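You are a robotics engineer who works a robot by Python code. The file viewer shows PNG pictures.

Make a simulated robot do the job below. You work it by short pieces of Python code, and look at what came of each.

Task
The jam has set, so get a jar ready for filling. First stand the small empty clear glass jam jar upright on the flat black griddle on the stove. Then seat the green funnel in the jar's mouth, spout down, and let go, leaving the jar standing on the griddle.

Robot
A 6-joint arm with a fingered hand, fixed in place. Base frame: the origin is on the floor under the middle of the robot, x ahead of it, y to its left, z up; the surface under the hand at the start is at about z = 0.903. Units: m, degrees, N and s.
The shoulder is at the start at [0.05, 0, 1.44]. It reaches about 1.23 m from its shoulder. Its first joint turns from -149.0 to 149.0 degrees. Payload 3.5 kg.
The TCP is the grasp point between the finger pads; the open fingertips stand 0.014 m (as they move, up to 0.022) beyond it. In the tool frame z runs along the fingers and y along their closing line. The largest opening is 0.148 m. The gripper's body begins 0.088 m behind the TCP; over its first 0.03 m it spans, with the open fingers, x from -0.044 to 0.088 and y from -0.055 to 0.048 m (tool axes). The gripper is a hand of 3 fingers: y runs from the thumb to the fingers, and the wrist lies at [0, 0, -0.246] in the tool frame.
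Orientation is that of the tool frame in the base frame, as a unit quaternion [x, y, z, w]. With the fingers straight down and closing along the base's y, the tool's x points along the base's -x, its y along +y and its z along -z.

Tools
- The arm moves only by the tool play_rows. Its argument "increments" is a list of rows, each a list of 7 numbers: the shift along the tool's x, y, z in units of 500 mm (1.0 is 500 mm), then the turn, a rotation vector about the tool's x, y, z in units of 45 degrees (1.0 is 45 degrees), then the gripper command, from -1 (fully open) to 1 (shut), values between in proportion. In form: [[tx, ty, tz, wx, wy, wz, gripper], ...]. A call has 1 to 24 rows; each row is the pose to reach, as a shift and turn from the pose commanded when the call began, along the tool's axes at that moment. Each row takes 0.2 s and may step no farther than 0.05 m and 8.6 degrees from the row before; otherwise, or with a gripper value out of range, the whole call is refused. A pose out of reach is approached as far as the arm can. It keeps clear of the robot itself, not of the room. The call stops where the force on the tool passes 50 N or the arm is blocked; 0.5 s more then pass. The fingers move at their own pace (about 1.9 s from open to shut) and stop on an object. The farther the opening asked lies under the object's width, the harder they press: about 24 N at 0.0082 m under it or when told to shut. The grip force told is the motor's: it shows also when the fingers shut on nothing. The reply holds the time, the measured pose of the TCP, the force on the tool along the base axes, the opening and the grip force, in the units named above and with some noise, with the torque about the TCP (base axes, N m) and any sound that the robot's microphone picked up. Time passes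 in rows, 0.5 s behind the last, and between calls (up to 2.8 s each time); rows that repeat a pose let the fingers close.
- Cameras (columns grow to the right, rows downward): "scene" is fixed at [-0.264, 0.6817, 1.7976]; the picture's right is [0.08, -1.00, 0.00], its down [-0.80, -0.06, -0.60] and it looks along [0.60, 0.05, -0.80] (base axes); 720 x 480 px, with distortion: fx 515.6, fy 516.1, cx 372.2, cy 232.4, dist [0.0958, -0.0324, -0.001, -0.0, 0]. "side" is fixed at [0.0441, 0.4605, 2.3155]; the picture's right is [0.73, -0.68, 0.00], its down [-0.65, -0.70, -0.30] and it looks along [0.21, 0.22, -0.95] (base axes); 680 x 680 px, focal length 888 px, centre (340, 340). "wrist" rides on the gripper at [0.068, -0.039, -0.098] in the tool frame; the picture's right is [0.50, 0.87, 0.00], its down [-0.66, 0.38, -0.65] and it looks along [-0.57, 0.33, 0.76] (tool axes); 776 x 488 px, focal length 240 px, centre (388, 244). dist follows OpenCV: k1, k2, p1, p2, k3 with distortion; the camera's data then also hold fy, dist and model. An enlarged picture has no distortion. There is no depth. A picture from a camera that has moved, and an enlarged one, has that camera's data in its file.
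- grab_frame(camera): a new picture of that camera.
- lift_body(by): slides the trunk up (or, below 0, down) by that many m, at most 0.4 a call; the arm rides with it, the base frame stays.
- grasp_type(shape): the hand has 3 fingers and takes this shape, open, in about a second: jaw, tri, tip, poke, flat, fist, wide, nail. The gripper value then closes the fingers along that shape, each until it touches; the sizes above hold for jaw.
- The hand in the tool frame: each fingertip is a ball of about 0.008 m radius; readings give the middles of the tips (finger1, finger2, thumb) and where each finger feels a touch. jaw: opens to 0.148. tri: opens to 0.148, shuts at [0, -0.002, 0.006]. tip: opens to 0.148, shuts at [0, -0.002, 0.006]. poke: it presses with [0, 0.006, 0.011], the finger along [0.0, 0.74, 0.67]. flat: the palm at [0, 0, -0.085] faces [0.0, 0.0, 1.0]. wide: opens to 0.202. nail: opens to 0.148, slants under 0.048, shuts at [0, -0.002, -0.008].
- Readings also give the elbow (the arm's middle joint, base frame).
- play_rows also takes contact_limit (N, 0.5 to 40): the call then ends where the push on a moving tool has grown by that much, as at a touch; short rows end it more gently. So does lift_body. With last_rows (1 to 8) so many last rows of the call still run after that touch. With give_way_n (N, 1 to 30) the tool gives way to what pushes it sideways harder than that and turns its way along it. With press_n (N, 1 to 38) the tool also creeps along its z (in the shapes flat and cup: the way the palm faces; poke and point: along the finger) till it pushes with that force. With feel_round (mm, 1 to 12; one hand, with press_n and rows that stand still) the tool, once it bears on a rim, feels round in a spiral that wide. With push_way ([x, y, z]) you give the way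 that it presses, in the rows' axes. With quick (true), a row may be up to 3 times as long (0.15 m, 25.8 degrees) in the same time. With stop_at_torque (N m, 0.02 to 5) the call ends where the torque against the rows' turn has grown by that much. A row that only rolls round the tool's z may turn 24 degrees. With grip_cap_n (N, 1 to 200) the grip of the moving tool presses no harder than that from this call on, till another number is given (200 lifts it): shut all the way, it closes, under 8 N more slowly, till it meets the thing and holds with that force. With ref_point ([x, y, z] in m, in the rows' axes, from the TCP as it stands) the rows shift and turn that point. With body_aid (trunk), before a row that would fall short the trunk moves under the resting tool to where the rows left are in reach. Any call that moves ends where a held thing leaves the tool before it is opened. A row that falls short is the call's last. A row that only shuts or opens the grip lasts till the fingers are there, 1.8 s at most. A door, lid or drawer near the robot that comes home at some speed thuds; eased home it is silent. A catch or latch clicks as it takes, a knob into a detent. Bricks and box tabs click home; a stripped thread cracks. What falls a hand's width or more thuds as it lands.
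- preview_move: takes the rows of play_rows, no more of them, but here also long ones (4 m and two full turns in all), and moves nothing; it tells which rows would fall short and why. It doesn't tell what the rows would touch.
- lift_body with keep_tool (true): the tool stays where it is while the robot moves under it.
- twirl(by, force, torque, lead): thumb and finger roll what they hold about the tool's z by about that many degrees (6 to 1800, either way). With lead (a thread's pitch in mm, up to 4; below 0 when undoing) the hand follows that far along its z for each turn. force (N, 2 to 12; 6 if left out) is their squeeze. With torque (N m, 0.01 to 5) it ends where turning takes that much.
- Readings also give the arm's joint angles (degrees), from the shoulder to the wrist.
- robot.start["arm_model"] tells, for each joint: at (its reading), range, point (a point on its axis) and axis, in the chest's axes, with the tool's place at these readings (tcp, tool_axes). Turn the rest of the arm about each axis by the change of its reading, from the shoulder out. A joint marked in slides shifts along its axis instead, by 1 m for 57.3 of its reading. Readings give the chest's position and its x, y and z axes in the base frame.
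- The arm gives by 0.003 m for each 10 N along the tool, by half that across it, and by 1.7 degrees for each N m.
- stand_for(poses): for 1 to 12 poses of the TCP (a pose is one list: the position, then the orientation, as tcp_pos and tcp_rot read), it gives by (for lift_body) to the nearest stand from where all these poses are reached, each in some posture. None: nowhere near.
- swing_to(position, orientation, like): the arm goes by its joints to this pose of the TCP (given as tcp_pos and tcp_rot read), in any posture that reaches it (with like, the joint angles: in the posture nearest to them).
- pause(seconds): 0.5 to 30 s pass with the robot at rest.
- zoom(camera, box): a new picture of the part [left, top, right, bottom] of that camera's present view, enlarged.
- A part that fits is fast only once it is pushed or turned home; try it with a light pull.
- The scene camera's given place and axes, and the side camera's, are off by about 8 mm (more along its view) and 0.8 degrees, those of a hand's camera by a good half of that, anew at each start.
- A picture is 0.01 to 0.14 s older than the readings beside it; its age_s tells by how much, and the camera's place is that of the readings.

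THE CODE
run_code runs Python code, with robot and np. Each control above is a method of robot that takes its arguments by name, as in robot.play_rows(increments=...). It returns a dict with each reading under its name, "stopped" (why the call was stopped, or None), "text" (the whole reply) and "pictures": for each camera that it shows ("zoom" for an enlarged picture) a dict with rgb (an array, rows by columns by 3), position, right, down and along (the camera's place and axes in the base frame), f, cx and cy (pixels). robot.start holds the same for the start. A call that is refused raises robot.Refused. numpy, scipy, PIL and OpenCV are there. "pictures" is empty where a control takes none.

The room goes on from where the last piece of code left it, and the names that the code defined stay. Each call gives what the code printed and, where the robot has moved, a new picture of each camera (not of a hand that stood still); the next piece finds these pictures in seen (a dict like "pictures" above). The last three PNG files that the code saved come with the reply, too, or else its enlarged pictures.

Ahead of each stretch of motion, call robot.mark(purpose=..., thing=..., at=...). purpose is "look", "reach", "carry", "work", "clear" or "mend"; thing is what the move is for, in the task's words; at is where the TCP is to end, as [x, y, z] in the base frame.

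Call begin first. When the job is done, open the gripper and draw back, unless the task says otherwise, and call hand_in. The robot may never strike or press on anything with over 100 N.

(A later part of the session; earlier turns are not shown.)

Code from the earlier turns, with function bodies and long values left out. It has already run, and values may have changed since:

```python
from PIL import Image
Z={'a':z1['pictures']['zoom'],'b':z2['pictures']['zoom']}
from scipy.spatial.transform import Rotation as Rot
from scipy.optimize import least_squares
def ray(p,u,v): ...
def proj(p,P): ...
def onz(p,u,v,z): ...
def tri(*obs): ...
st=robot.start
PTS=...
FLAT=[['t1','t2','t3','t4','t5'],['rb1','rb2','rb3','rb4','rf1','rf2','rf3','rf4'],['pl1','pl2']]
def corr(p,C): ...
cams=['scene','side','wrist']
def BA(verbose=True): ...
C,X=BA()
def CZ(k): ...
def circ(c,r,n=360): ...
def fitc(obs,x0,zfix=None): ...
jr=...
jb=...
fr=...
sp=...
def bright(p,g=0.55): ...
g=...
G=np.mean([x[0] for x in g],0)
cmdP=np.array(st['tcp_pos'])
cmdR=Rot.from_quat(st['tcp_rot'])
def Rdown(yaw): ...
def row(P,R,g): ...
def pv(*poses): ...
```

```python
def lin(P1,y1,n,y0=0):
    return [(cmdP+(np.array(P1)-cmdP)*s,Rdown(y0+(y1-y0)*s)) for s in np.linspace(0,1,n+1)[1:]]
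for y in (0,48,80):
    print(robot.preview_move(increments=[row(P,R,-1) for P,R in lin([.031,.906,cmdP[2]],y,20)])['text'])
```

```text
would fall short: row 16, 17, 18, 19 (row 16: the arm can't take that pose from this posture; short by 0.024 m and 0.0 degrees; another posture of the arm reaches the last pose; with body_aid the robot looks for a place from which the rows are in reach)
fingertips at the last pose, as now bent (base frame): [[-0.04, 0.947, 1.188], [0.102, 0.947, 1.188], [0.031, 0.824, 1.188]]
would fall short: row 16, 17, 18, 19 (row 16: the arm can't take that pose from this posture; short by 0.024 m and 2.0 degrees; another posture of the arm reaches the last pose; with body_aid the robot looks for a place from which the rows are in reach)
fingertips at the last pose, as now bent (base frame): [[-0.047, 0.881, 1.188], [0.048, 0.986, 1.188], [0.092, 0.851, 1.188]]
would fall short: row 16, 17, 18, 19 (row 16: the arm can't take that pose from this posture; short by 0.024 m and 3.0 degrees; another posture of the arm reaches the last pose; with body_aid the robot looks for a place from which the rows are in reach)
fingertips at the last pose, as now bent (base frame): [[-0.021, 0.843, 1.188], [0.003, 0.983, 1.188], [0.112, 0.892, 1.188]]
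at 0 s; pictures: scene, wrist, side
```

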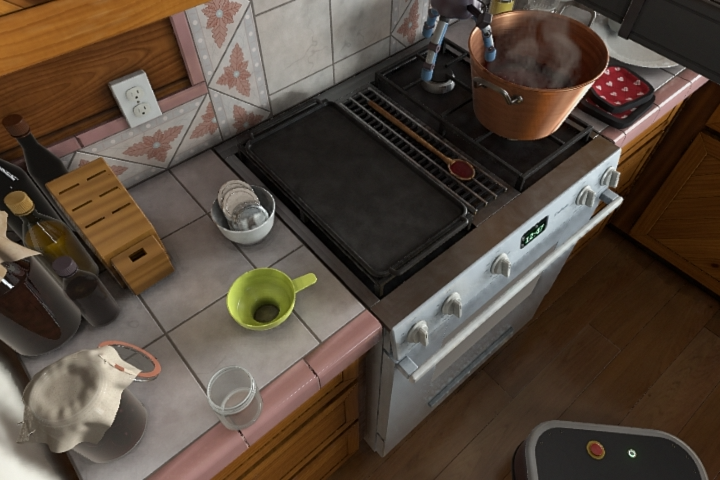

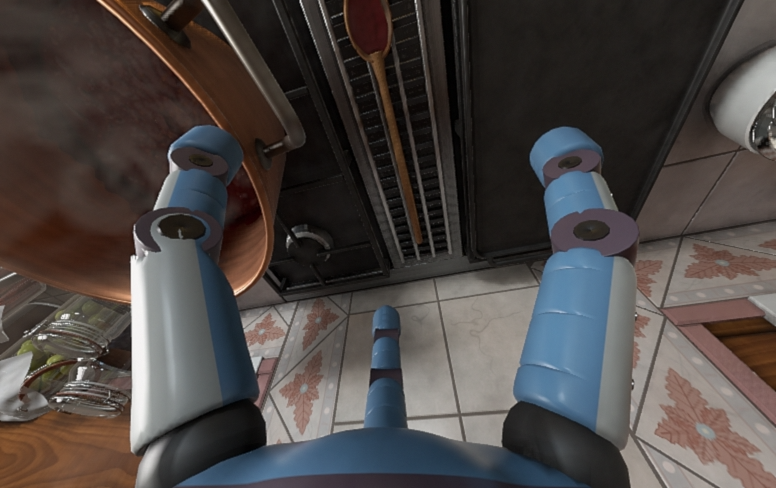

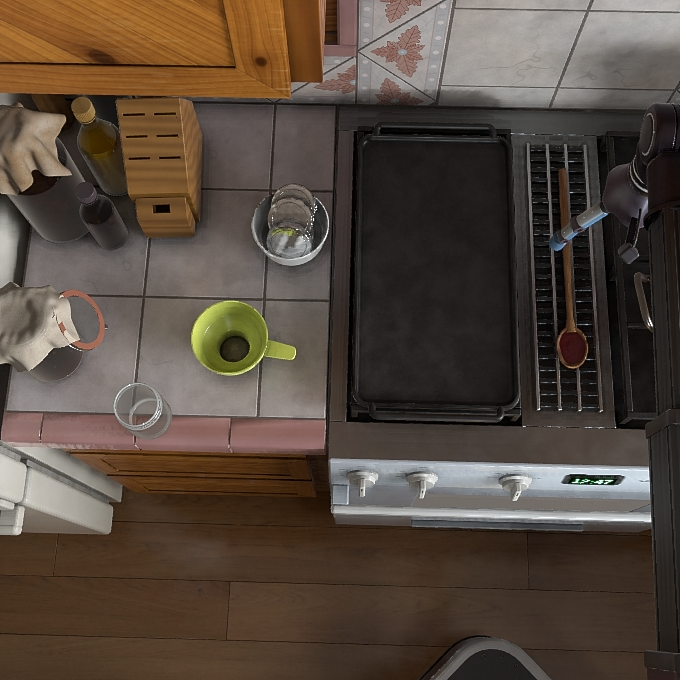

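```python
def pvs(poses,g=-1):
    t=robot.preview_move(increments=[row(P,R,g) for P,R in poses])['text']; return t.split('\nfingertips')[0][:150]
for dz in (-.002,-.001,0,.001,.002):
    print(dz,pvs(lin([.031,.906,cmdP[2]+dz],48,20)))
def polar(P): return np.degrees(np.arctan2(P[1],P[0]-.05)),np.hypot(P[0]-.05,P[1])
def cart(a,r,z): return np.array([.05+r*np.cos(np.radians(a)),r*np.sin(np.radians(a)),z])
a0,r0=polar(cmdP);print(a0,r0)
for r1 in (.7,.8,.845,.906,.95):
    ps=[(cart(a0+(91.2-a0)*s,r0+(r1-r0)*s,cmdP[2]),Rdown(48*s)) for s in np.linspace(0,1,21)[1:]]
    print(r1,pvs(ps))
for n in (8,12,16,24): print(n,pvs(lin([.031,.906,cmdP[2]],48,n)))
```

```text
-0.002 every row is in reach
-0.001 would fall short: row 16 (row 16: the arm can't take that pose from this posture; short by 0.012 m and 1.0 degrees; another posture of the arm reaches
0 would fall short: row 16, 17, 18, 19 (row 16: the arm can't take that pose from this posture; short by 0.024 m and 2.0 degrees; another posture of the
0.001 would fall short: row 14, 15, 16, 17, 18, 19 (row 14: the arm can't take that pose from this posture; short by 0.012 m and 1.0 degrees; another postur
0.002 would fall short: row 14, 15, 16, 17, 18, 19, 20 (row 14: the arm can't take that pose from this posture; short by 0.035 m and 2.0 degrees; no clear p
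43.0779154603086 0.8453975455370094
0.7 would fall short: row 16, 17, 18 (row 16: the arm can't take that pose from this posture; short by 0.021 m and 2.0 degrees; another posture of the arm
0.8 would fall short: row 16, 17, 18, 19 (row 16: the arm can't take that pose from this posture; short by 0.023 m and 2.0 degrees; another posture of the
0.845 would fall short: row 16, 17, 18, 19 (row 16: the arm can't take that pose from this posture; short by 0.024 m and 2.0 degrees; another posture of the
0.906 would fall short: row 16, 17, 18, 19 (row 16: the arm can't take that pose from this posture; short by 0.028 m and 2.0 degrees; another posture of the
0.95 would fall short: row 16, 17, 18, 19 (row 16: the arm can't take that pose from this posture; short by 0.03 m and 2.0 degrees; another posture of the 
8 would fall short: row 7, 8 (row 7: the arm can't take that pose from this posture; short by 0.011 m and 1.0 degrees; another posture of the arm reache
12 would fall short: row 8, 9 (row 8: the arm can't take that pose from this posture; short by 0.02 m and 1.0 degrees; another posture of the arm reaches
16 would fall short: row 14, 16 (row 14: the arm can't take that pose from this posture; short by 0.011 m and 1.0 degrees; another posture of the arm rea
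24 would fall short: row 16, 17, 18 (row 16: the arm can't take that pose from this posture; short by 0.02 m and 1.0 degrees; another posture of the arm
at 0 s; pictures: scene, wrist, side
```

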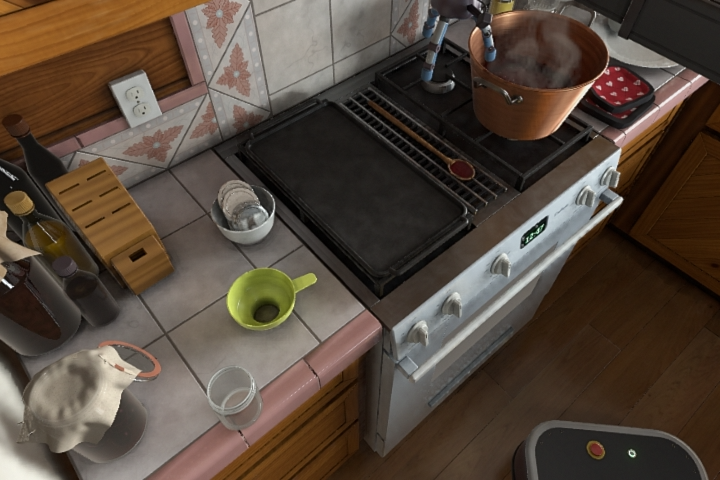

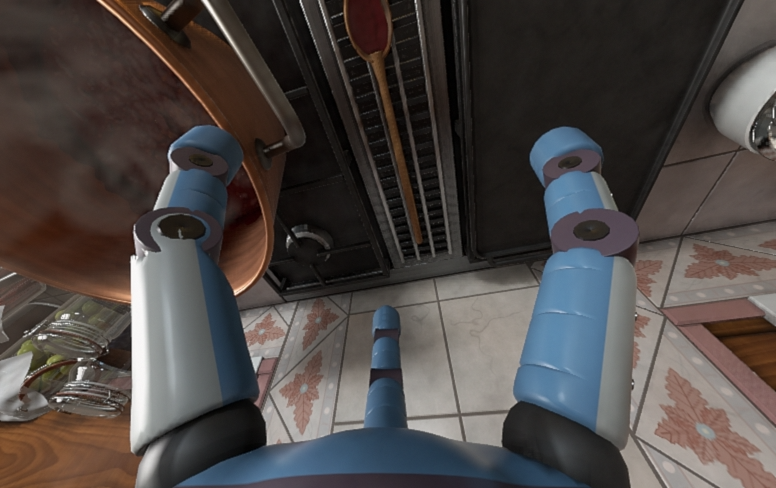

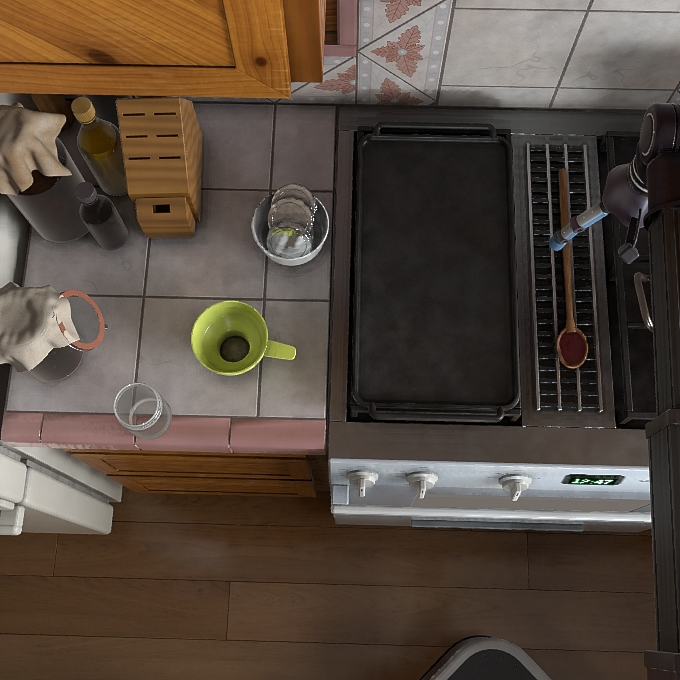

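```python
def gv(w): return float(np.clip(1-2*w/.148,-1,1))
def ease(n):
    t=np.arange(1,n+1)/n; return (1-np.cos(np.pi*t))/2
cur=dict(yaw=0.,g=-1.)
def level_rows(xy,yaw,g,n,dz=0.):
    P1=np.array([xy[0],xy[1],cmdP[2]+dz])
    return [row(cmdP+(P1-cmdP)*s,Rdown(cur['yaw']+(yaw-cur['yaw'])*s),cur['g']+(g-cur['g'])*s) for s in ease(n)]
JAR=np.array([.0307,.9056])
ok=[]
for dz in np.arange(-.007,.0011,.0005):
    t=robot.preview_move(increments=level_rows(JAR,0,gv(.118),24,dz))['text']
    if t.startswith('every'): ok.append(round(dz,4))
print(ok)
def show(r):
    print({k:(np.round(r[k],4).tolist() if not isinstance(r[k],(str,type(None),dict)) else r[k]) for k in r if k not in('text','pictures','chest axes')})
if len(ok)>=2:
    dz=float(np.median(ok))
    robot.mark(purpose='reach',thing='small empty clear glass jam jar',at=[JAR[0],JAR[1],.975])
    r=robot.play_rows(increments=level_rows(JAR,0,gv(.118),24,dz))
    print(r['text']); cur['g']=gv(.118)
```

```text
[np.float64(-0.0035), np.float64(-0.003), np.float64(-0.0025), np.float64(-0.002), np.float64(-0.0015), np.float64(-0.001), np.float64(-0.0005)]
t: 3.9
tcp_pos: [0.1862, 0.8239, 1.1943]
tcp_rot: [0.0, 1.0, -0.001, 0.001]
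ft_force: [0.4, 0.8, 0.1]
ft_torque: [0.01, 0.01, -0.02]
grip_width: 0.1228
grip_force: 0.0
shape: jaw
fingertips: [[0.0604, 0.0356, 0.0054], [-0.0602, 0.0356, 0.0061], [0.0008, -0.0706, 0.0058]]
joint angles: [-80.7, 0.0, 11.4, 11.2, -0.1, -90.1, -9.3]
elbow: [0.1669, 0.7246, 1.4374]
out of reach, approached as far as the arm can: row 17 (row 17: the arm can't take that pose from this posture; short by 0.04 m and 0.0 degrees)
joints allow a turn about the tool's z of: [180.0, -160.0]
trunk travel left (down, up): [-0.955, 0.015]
chest position: [0.0008, -0.001, 1.4399]
chest axes: [[1.0, 0.0, -0.0003], [0.0, 1.0, 0.0], [0.0003, 0.0, 1.0]]
at 4 s; pictures: scene, wrist, side
```

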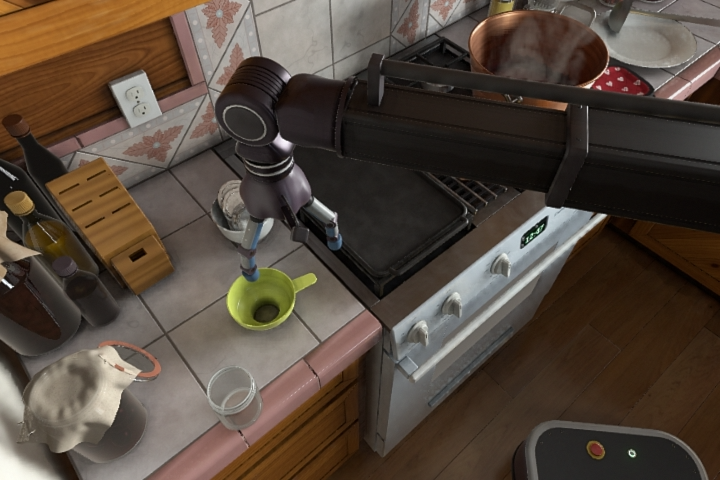

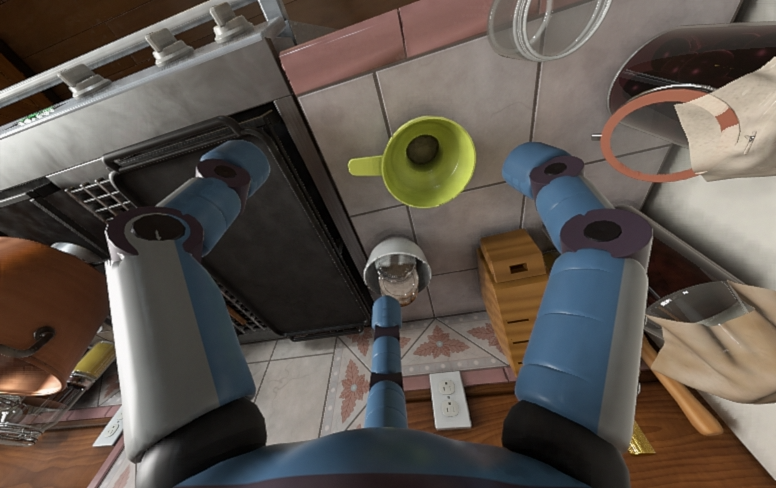

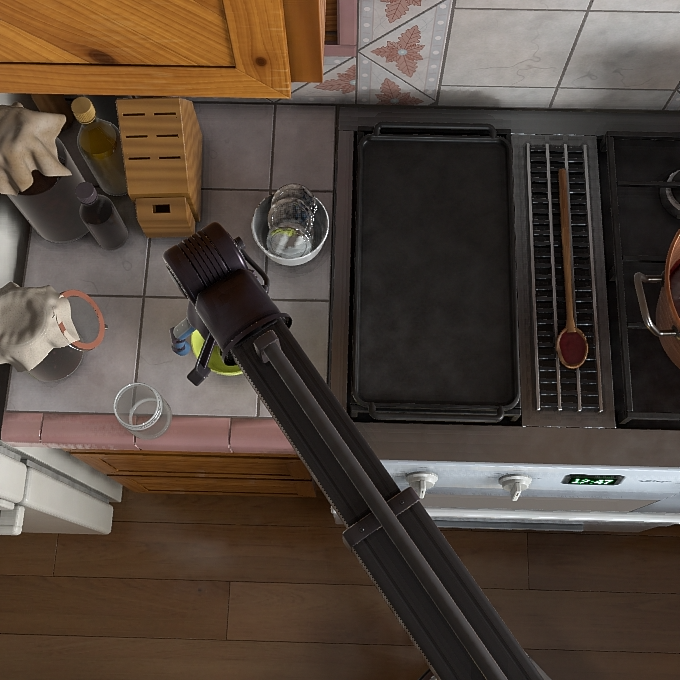

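```python
def zm(name,cam,box):
    Z[name]=robot.zoom(camera=cam,box=box)['pictures']['zoom'];Z[name]['cam']=cam;return Z[name]
def sync(r):
    global cmdP,cmdR,last
    last=r; cmdP=np.array(r['tcp_pos']); cmdR=Rdown(cur['yaw'])
sync(r); cur['g']=gv(r['grip_width'])
print(r['tcp_pos'],r['tcp_rot'])
zm('w4','wrist',[330,90,560,235]); zm('w5','wrist',[440,0,660,138]); zm('c5','scene',[190,170,370,290])
tips2=np.array(r['tcp_pos'])+Rot.from_quat(r['tcp_rot']).apply(r['fingertips'])
print(proj(CZ('c5'),tips2))
for n in ['t1','t2','t3','t5']: print(n,proj(CZ('w4'),X[n]),proj(CZ('w5'),X[n]))
ok=[]
for dz in np.arange(-.004,.0041,.0005):
    t=robot.preview_move(increments=level_rows(JAR,0,gv(.118),8,dz))['text']
    if t.startswith('every'): ok.append(float(round(dz,4)))
print(ok)
for k in ['w4','w5','c5']: Image.fromarray(Z[k]['rgb']).save(k+'.png')
```

```text
[0.1862, 0.8239, 1.1943] [0.0, 1.0, -0.001, 0.001]
[[248.8454 407.9167]
 [314.0284 144.8906]
 [571.9334 289.9335]]
t1 [[668.9582 295.2093]] [[312.06   626.8965]]
t2 [[160.2718 -55.4929]] [[-221.0535  259.3537]]
t3 [[326.4767 629.8915]] [[-46.8674 977.6501]]
t5 [[ 77.7379 426.3547]] [[-307.5506  764.3396]]
[-0.004, -0.0035, -0.003, -0.0025, -0.002, -0.0015]
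at 4 s; pictures: scene, wrist, side, w4.png, w5.png, c5.png
```

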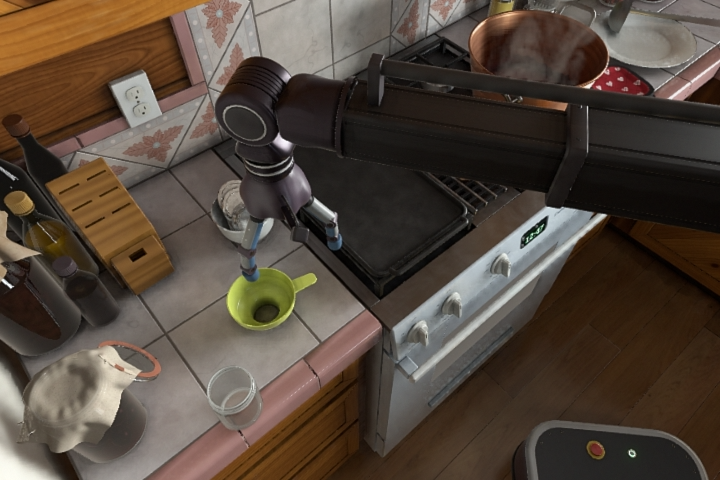

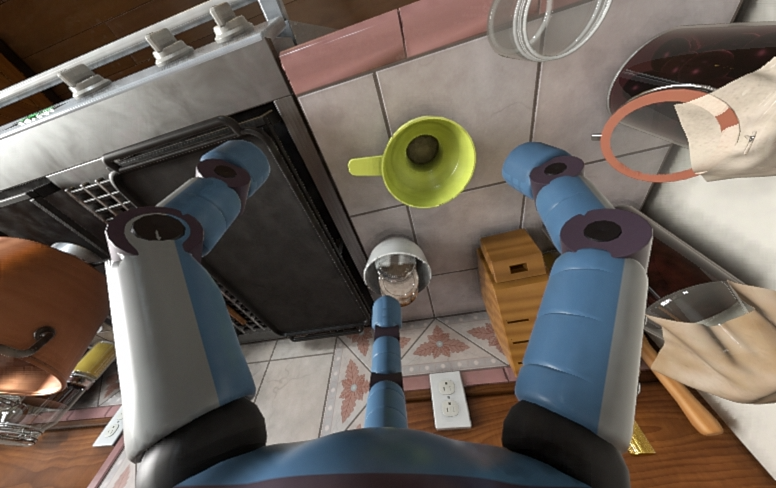

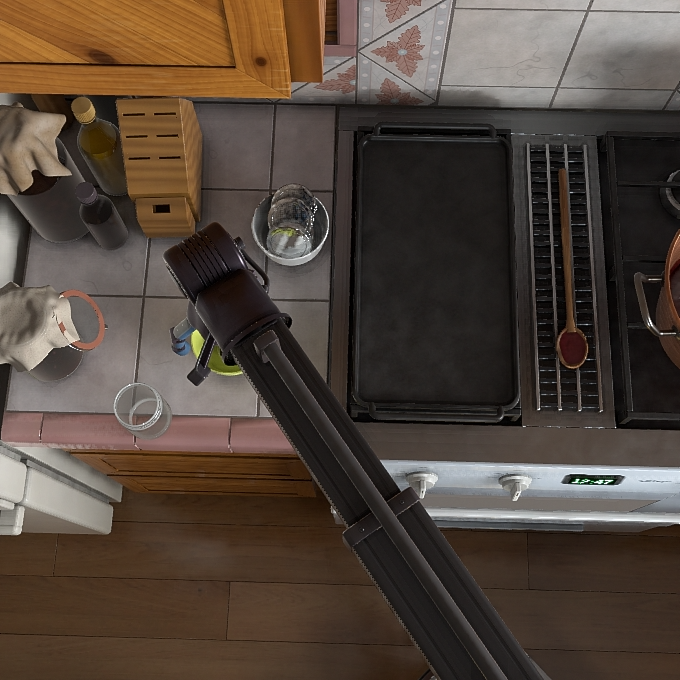

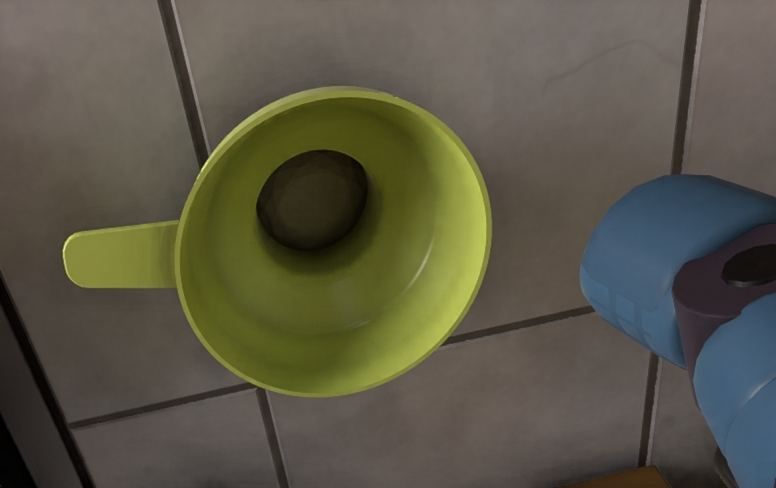

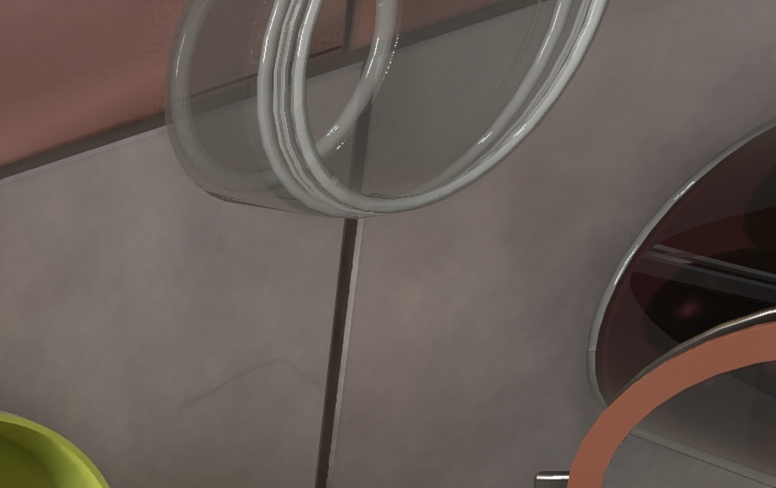

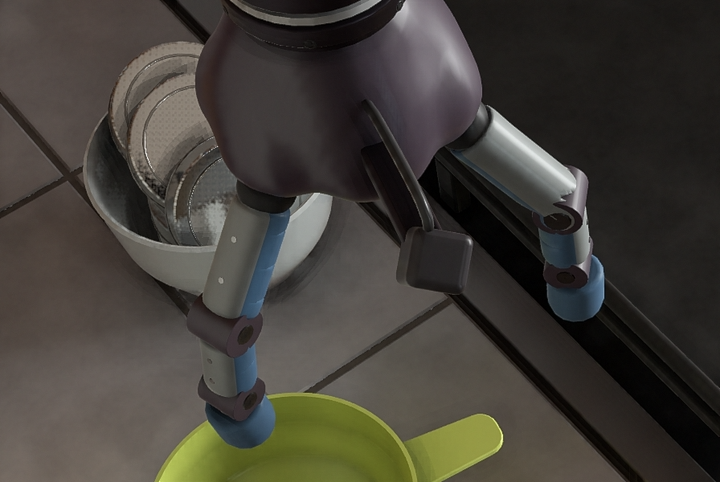

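```python
import re
def pvr(d,rot=(0,0,0)):
    return robot.preview_move(increments=[list(cmdR.inv().apply(d)/.5)+list(np.array(rot)/45)+[cur['g']]])['text']
for d in ([0,0,0],[3,0,0],[-3,0,0],[0,3,0],[0,-3,0]):
    print(d,pvr(np.array(d,float)).split('\n')[-1])
for dz in (-.03,-.0305,-.031,.03,.0305,.031):
    print(dz,re.findall('short by [0-9.]+ m and [0-9.]+',pvr(np.array([0,0,dz]))))
for dx in (.02,.04,.08,.16):
    out=[]
    for dz in np.arange(-.008,.0061,.001):
        m=re.findall('short by ([0-9.]+) m',pvr(np.array([-dx*.88,dx*.47,dz])))
        out.append(m[0] if m else 'ok')
    print(dx,out)
```

```text
[0, 0, 0] fingertips at the last pose, as now bent (base frame): [[0.13, 0.856, 1.19], [0.25, 0.856, 1.19], [0.19, 0.751, 1.19]]
Traceback (most recent call last):
  File "code14", line 6, in <module>
    print(d,pvr(np.array(d,float)).split('\n')[-1])
            ~~~^^^^^^^^^^^^^^^^^^^
  File "code14", line 4, in pvr
    return robot.preview_move(increments=[list(cmdR.inv().apply(d)/.5)+list(np.array(rot)/45)+[cur['g']]])['text']
           ~~~~~~~~~~~~~~~~~~^^^^^^^^^^^^^^^^^^^^^^^^^^^^^^^^^^^^^^^^^^^^^^^^^^^^^^^^^^^^^^^^^^^^^^^^^^^^^
Refused: -6.0 is not a number from -3 to 3
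at 4 s; pictures: scene, wrist, side
```

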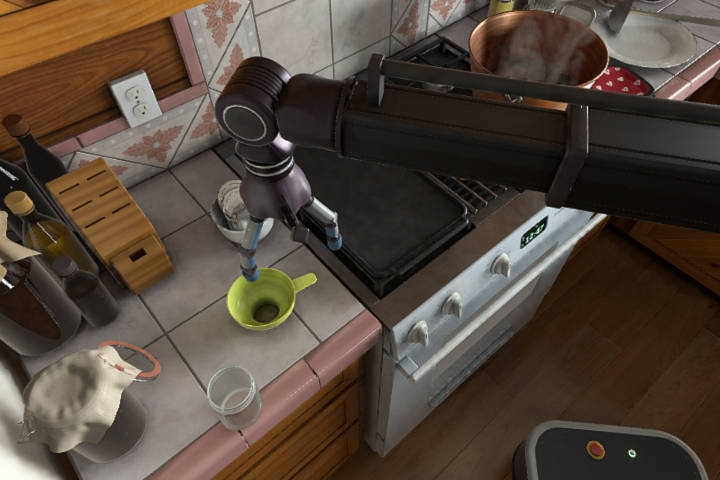

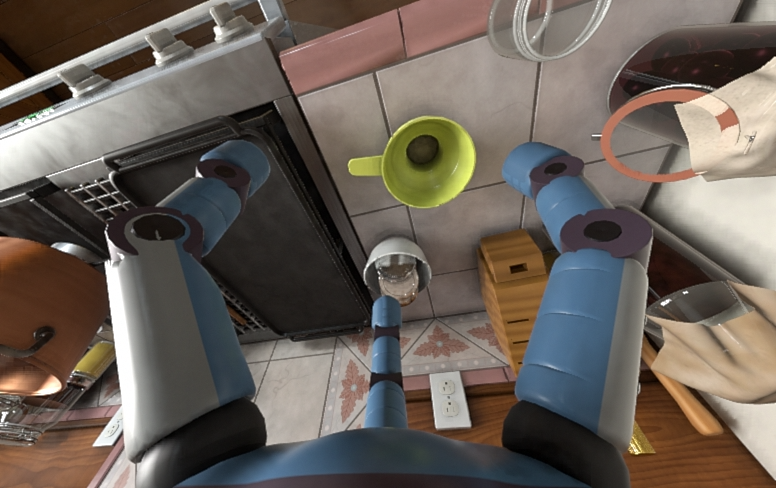

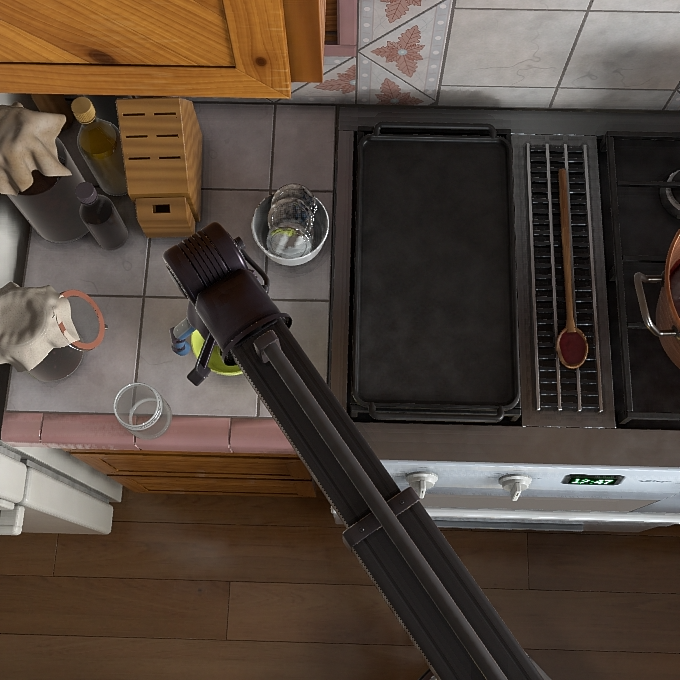

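```python
for d in ([0,0,0],[1.4,0,0],[-1.4,0,0],[0,1.4,0],[0,-1.4,0]):
    print(d,pvr(np.array(d,float)).split('\n')[-1])
for dz in (-.03,-.0305,-.031,.03,.0305,.031):
    print(dz,re.findall('short by [0-9.]+ m and [0-9.]+',pvr(np.array([0,0,dz]))))
print(np.arange(-.008,.0061,.001))
for dx in (.02,.04,.08,.16):
    out=[]
    for dz in np.arange(-.008,.0061,.001):
        m=re.findall('short by ([0-9.]+) m',pvr(np.array([-dx*.88,dx*.47,dz])))
        out.append(m[0] if m else 'ok')
    print(dx,out)
q=robot.grab_frame(camera='wrist');print(q.keys(),q['text'],q['pictures']['wrist']['position'],Z['w4']['position'])
```

```text
[0, 0, 0] fingertips at the last pose, as now bent (base frame): [[0.13, 0.856, 1.19], [0.25, 0.856, 1.19], [0.19, 0.751, 1.19]]
[1.4, 0, 0] fingertips at the last pose, as now bent (base frame): [[1.53, 0.856, 1.19], [1.65, 0.856, 1.19], [1.59, 0.751, 1.19]]
[-1.4, 0, 0] fingertips at the last pose, as now bent (base frame): [[-1.27, 0.856, 1.19], [-1.15, 0.856, 1.19], [-1.21, 0.751, 1.19]]
[0, 1.4, 0] fingertips at the last pose, as now bent (base frame): [[0.13, 2.256, 1.19], [0.25, 2.256, 1.19], [0.19, 2.151, 1.19]]
[0, -1.4, 0] fingertips at the last pose, as now bent (base frame): [[0.13, -0.544, 1.19], [0.25, -0.544, 1.19], [0.19, -0.649, 1.19]]
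-0.03 ['short by 0.029 m and 0.0']
-0.0305 ['short by 0.029 m and 0.0']
-0.031 ['short by 0.03 m and 0.0']
0.03 ['short by 0.031 m and 0.0']
0.0305 ['short by 0.032 m and 0.0']
0.031 ['short by 0.032 m and 0.0']
[-0.008 -0.007 -0.006 -0.005 -0.004 -0.003 -0.002 -0.001  0.     0.001
  0.002  0.003  0.004  0.005  0.006]
0.02 ['0.017', '0.015', '0.011', '0.01', '0.01', 'ok', 'ok', 'ok', 'ok', 'ok', '0.01', '0.01', '0.015', '0.016', '0.017']
0.04 ['0.03', '0.029', '0.02', '0.02', '0.01', 'ok', 'ok', 'ok', 'ok', 'ok', '0.02', '0.02', '0.029', '0.03', '0.03']
0.08 ['0.05', '0.039', '0.03', '0.02', 'ok', 'ok', 'ok', 'ok', 'ok', '0.02', '0.039', '0.05', '0.059', '0.059', '0.06']
0.16 ['0.078', '0.068', '0.059', '0.049', '0.011', 'ok', 'ok', 'ok', 'ok', 'ok', '0.099', '0.109', '0.119', '0.129', '0.13']
dict_keys(['stopped', 'text', 'taken', 'pictures']) taken [0.1186 0.7835 1.2915] [0.1186 0.7835 1.2915]
at 4 s; pictures: scene, wrist, side
```

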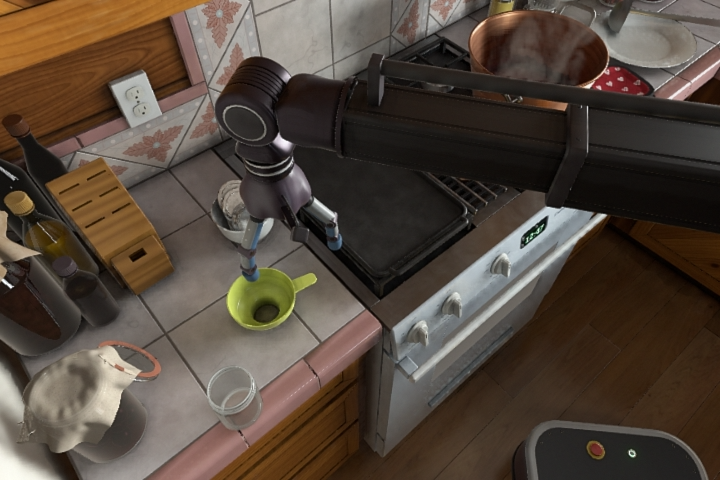

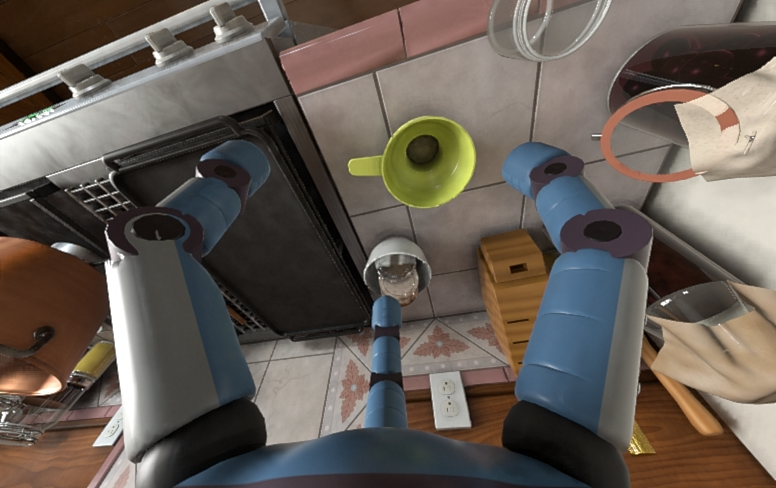

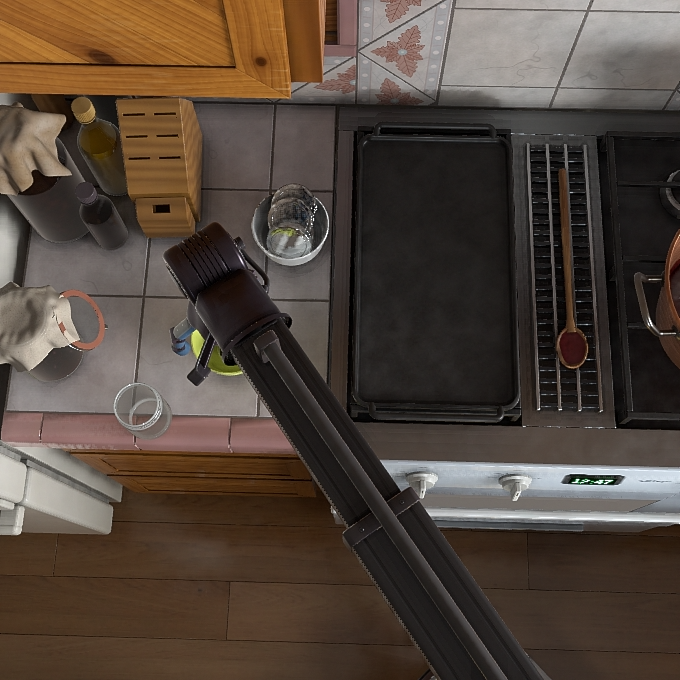

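```python
PTS['t5'].append(('w4',73,427))
PTS['t6']=[('a',539,137),('s3',238,621),('w4',261,388)]
PTS['t2'].append(('wrist1',374,71))
Z['wrist1']=dict(seen['wrist']);Z['wrist1']['cam']='wrist'
PTS['t2'].pop()
PTS['htip']=[('s5',630,400),('fc',617,112),('w4',64,262)]
FLAT[0].append('t6')
C,X=BA(False)
for c in cams: print(c,C[c][:3],np.degrees(C[c][3:]))
print({n:X[n] for n in ['t1','t2','t5','t6','htip']})
FR={'s5':[(60,320),(280,112),(479,305),(260,508),(120,180),(420,170),(115,445),(415,445)],'fc':[(88,255),(315,60),(497,215),(270,412),(160,115),(440,100),(130,355),(440,335)],'w4':[(175,265),(345,91),(492,228),(315,397),(230,140),(450,135),(440,348),(215,358)]}
print('funnel',fitc([(CZ(k),v) for k,v in FR.items()],[.21,.91,.97,.06]))
for k,v in FR.items(): print(k,fitc([(CZ(k),v)],[.21,.91,.97,.06],.977))
JR={'js':[(107,285),(290,99),(160,160),(230,109),(400,127),(471,270),(280,453),(135,372),(430,380),(360,436)],'jc':[(179,205),(330,47),(230,91),(415,75),(451,150),(290,309),(205,280),(400,258)],'w5':[(295,80),(306,5),(310,155),(380,212),(450,195),(520,140),(600,10),(570,75)]}
print('jar',fitc([(CZ(k),v) for k,v in JR.items()],[.03,.9,1.0,.035]))
for k,v in JR.items(): print(k,fitc([(CZ(k),v)],[.03,.9,1.0,.035],1.003))
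def level_rows(xy,yaw,g,n,dz=0.):
    P1=np.array([xy[0],xy[1],cmdP[2]])
    return [row(cmdP+(P1-cmdP)*s+[0,0,dz],Rdown(cur['yaw']+(yaw-cur['yaw'])*s),cur['g']+(g-cur['g'])*s) for s in ease(n)]
def scan(xy,yaw,g,n):
    ok=[]
    for dz in np.arange(-.006,.0041,.0005):
        t=robot.preview_move(increments=level_rows(xy,yaw,g,n,dz))['text']
        if t.startswith('every'): ok.append(float(round(dz,4)))
    return ok
print(scan(JAR,0,gv(.118),8))
```

```text
scene [ 0.0083 -0.007   0.0073] [ 0.2555  0.983  -0.2929]
side [0.0025 0.     0.0043] [ 0.1034 -0.2331  0.27  ]
wrist [ 0.0002 -0.0004  0.0061] [ 0.3881 -0.29   -0.359 ]
{'t1': array([0.1596, 1.0703, 0.9081]), 't2': array([0.1612, 0.7845, 0.908 ]), 't5': array([0.3794, 0.8503, 0.908 ]), 't6': array([0.3033, 0.9273, 0.9081]), 'htip': array([0.2671, 0.8045, 0.9659])}
funnel (array([0.208 , 0.8931, 0.9826, 0.0603]), np.float64(1.15))
s5 (array([0.209 , 0.8953, 0.977 , 0.0602]), np.float64(0.63))
fc (array([0.2109, 0.8946, 0.977 , 0.0606]), np.float64(0.83))
w4 (array([0.2095, 0.8949, 0.977 , 0.0618]), np.float64(0.92))
jar (array([0.0319, 0.9013, 1.008 , 0.0341]), np.float64(1.66))
js (array([0.0325, 0.9031, 1.003 , 0.0344]), np.float64(0.63))
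jc (array([0.0334, 0.9026, 1.003 , 0.0345]), np.float64(1.21))
w5 (array([0.0296, 0.9032, 1.003 , 0.0346]), np.float64(1.03))
[-0.003, -0.0025, -0.002, -0.0015, -0.001]
at 4 s; pictures: scene, wrist, side
```

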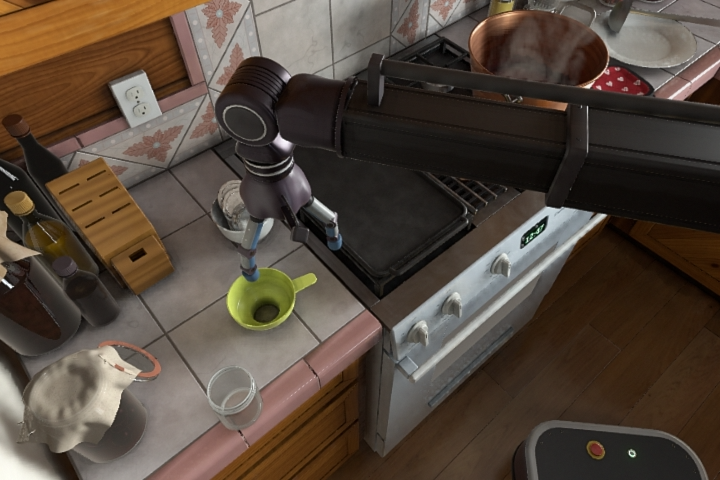

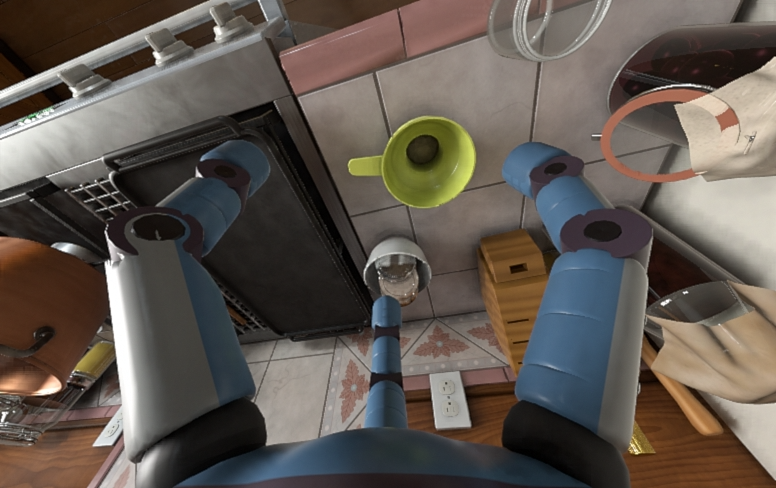

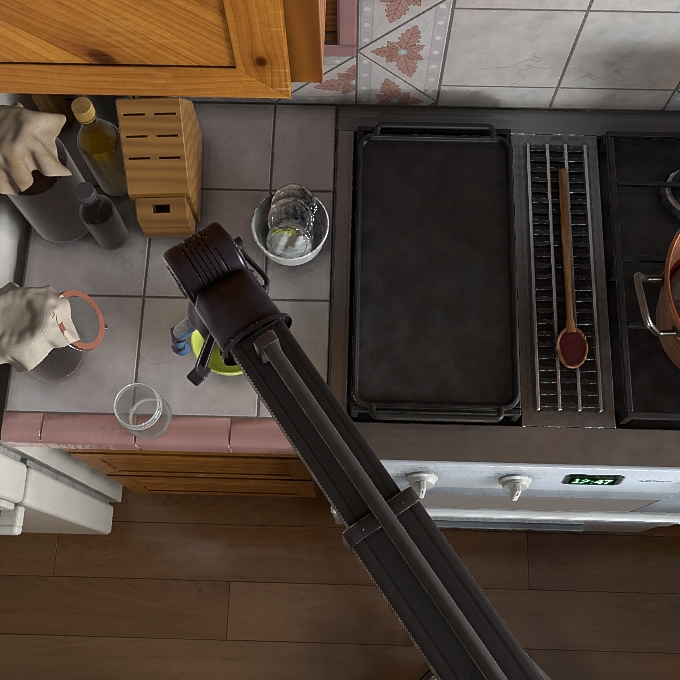

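```python
JAR=np.array([.031,.903])
robot.mark(purpose='reach',thing='small empty clear glass jam jar',at=[JAR[0],JAR[1],.975])
r=robot.play_rows(increments=level_rows(JAR+[-.002,.001],0,gv(.118),8,-.002))
print(r['text']); cur['g']=gv(.118); sync(r)
print(pvr(np.zeros(3)))
zm('w6','wrist',[300,40,500,166])
```

```text
t: 5.9
tcp_pos: [0.0312, 0.9021, 1.1937]
tcp_rot: [0.0, 1.0, 0.0, 0.0]
ft_force: [0.1, -0.1, 0.6]
ft_torque: [0.01, -0.02, -0.03]
grip_width: 0.119
grip_force: 0.0
shape: jaw
fingertips: [[0.059, 0.0339, 0.0059], [-0.0587, 0.0336, 0.0059], [0.0001, -0.067, 0.0059]]
joint angles: [-91.2, 0.0, 13.3, 13.2, 0.0, -90.0, 1.2]
elbow: [0.033, 0.8004, 1.4384]
joints allow a turn about the tool's z of: [170.0, -170.0]
trunk travel left (down, up): [-0.955, 0.015]
chest position: [0.0004, -0.0008, 1.4399]
chest axes: [[1.0, 0.0, 0.0], [0.0, 1.0, -0.0002], [0.0, 0.0002, 1.0]]
every row is in reach
fingertips at the last pose, as now bent (base frame): [[-0.027, 0.935, 1.188], [0.091, 0.935, 1.188], [0.032, 0.834, 1.188]]
at 6 s; pictures: scene, wrist, side, 203_zoom.png
```

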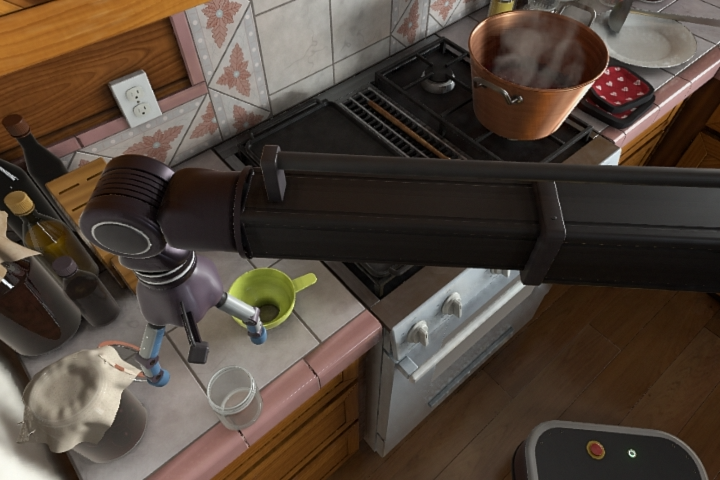

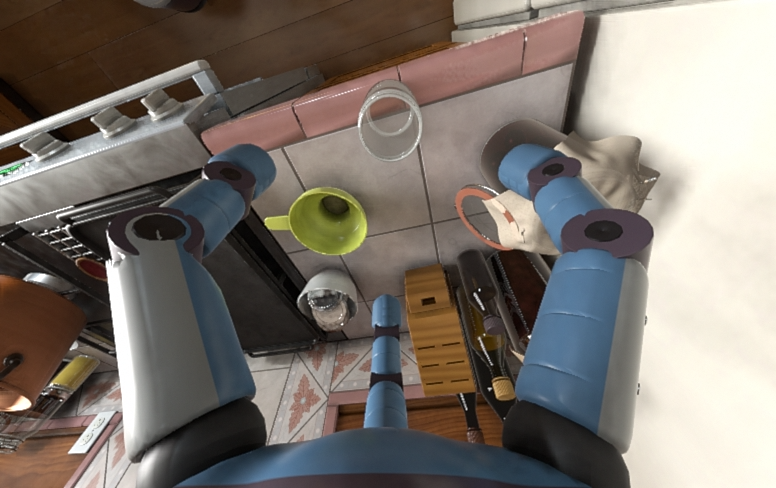

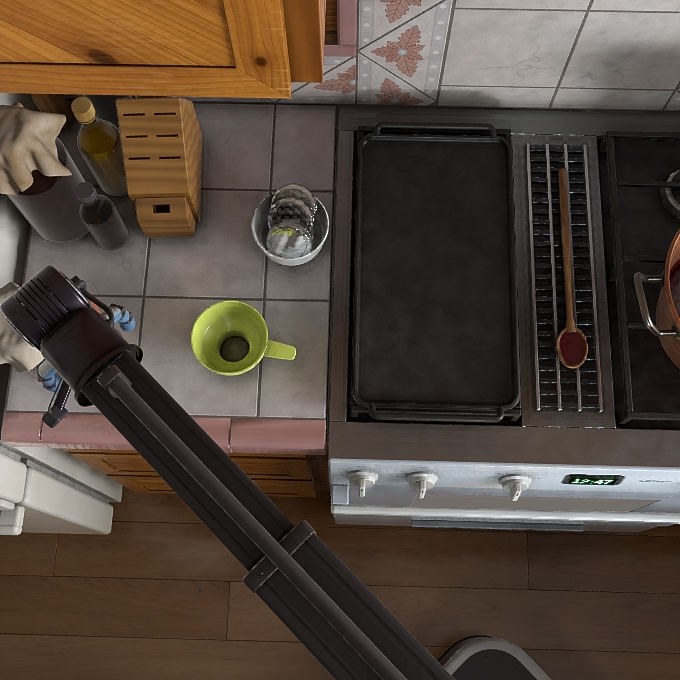

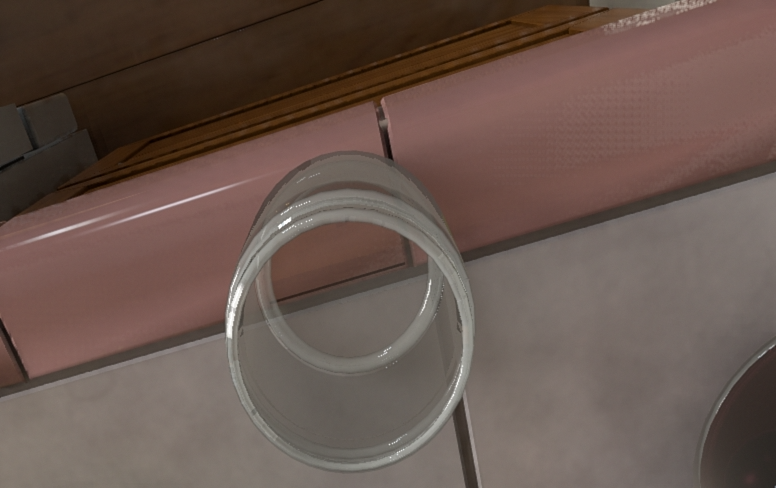

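```python
JR['w6']=[(228,345),(350,471),(473,340),(350,208),(258,424),(440,425),(265,245),(435,245)]
print('jar',fitc([(CZ(k),v) for k,v in JR.items()],[.03,.9,1.0,.035]))
print('jar wrist',fitc([(CZ(k),JR[k]) for k in ('w5','w6')],[.03,.9,1.0,.035]))
print(fitc([(CZ('w6'),JR['w6'])],[.03,.9,1.0,.035],1.004),fitc([(Z['w6'],JR['w6'])],[.03,.9,1.0,.035],1.004))
print('inner',fitc([(CZ('w6'),[(239,345),(350,461),(463,340),(350,221)])],[.03,.9,1.0,.035],1.004))
zm('w7','wrist',[250,170,390,258])
```

```text
jar (array([0.0318, 0.9014, 1.0078, 0.0341]), np.float64(1.66))
jar wrist (array([0.0314, 0.9013, 1.0081, 0.034 ]), np.float64(1.08))
(array([0.0324, 0.9019, 1.004 , 0.0345]), np.float64(0.41)) (array([0.0312, 0.9035, 1.004 , 0.0352]), np.float64(0.44))
inner (array([0.0324, 0.9022, 1.004 , 0.0317]), np.float64(0.0))
at 6 s; pictures: 205_zoom.png
```

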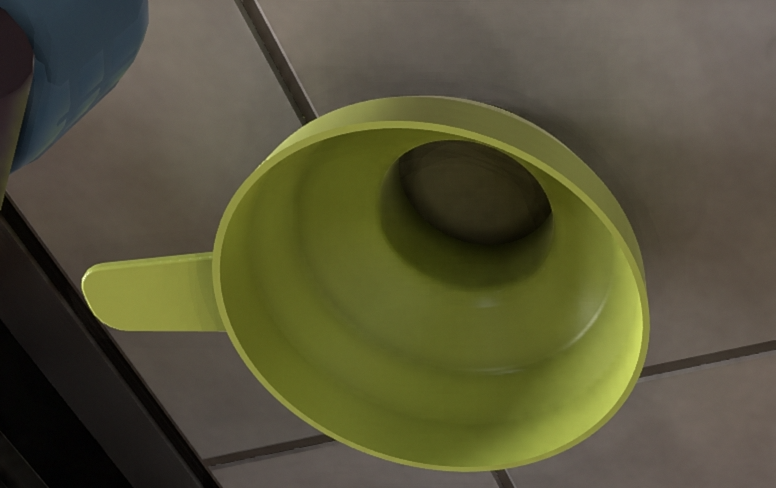

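```python
pts=[onz(CZ('side0'),u,v,z) for u,v,z in [(22,372,1.04),(78,338,1.04),(105,330,1.015),(90,350,1.015),(60,381,.93)]]
d=[np.hypot(*(p[:2]-cmdP[:2])) for p in pts];print(np.array(pts),d)
if min(d)>.1:
    r=robot.lift_body(by=float(.974-cmdP[2])); print(r['text']); sync(r)
```

```text
[[-0.0593  1.0457  1.04  ]
 [ 0.0343  1.03    1.04  ]
 [ 0.0722  1.0228  1.015 ]
 [ 0.0354  1.0135  1.015 ]
 [-0.0331  1.0421  0.93  ]] [np.float64(0.16967954975764643), np.float64(0.12798276167443437), np.float64(0.127490409284765), np.float64(0.11144586886619559), np.float64(0.15408528499008506)]
t: 8.9
tcp_pos: [0.0311, 0.9018, 0.9745]
tcp_rot: [0.0, 1.0, 0.0, 0.0]
ft_force: [0.9, 0.0, 0.2]
ft_torque: [-0.03, 0.02, 0.0]
grip_width: 0.1196
grip_force: 0.0
shape: jaw
fingertips: [[0.059, 0.0339, 0.0059], [-0.0582, 0.0328, 0.0055], [0.0001, -0.067, 0.0059]]
joint angles: [-91.2, 0.0, 13.3, 13.2, 0.0, -90.0, 1.2]
elbow: [0.0324, 0.8029, 1.2187]
trunk travel left (down, up): [-0.735, 0.235]
chest position: [-0.0008, 0.001, 1.2205]
chest axes: [[1.0, 0.0, 0.0001], [0.0, 1.0, -0.0002], [-0.0001, 0.0002, 1.0]]
at 9 s; pictures: scene, wrist, side
```

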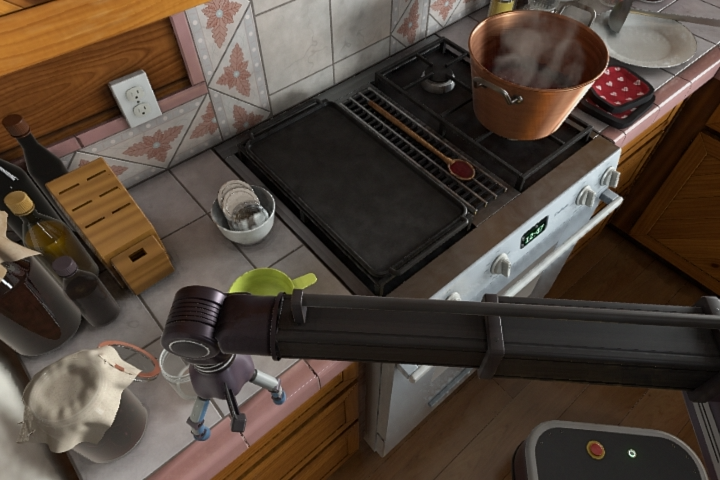

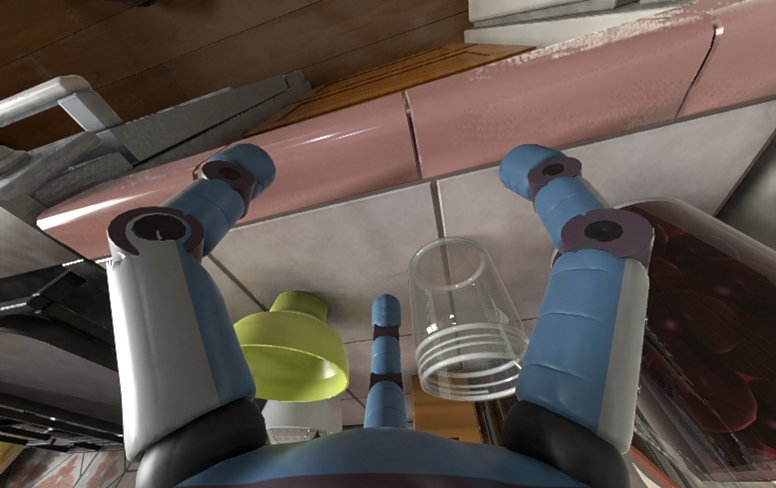

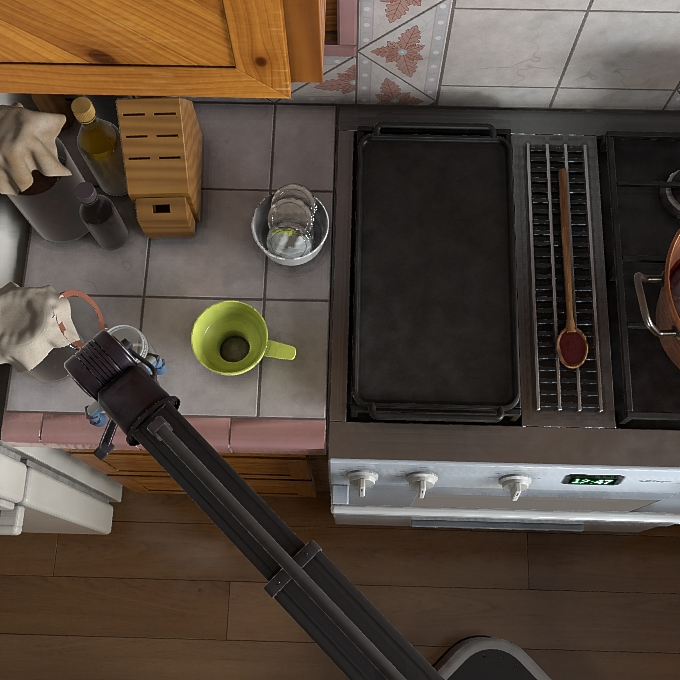

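```python
zm('w8','wrist',[330,220,630,409]); zm('s8','side',[50,280,190,420]); zm('c8','scene',[90,310,270,430])
for k in ['w8','s8','c8']: Image.fromarray(bright(Z[k],.8)).save(k+'.png')
```

```text
at 9 s; pictures: w8.png, s8.png, c8.png
```

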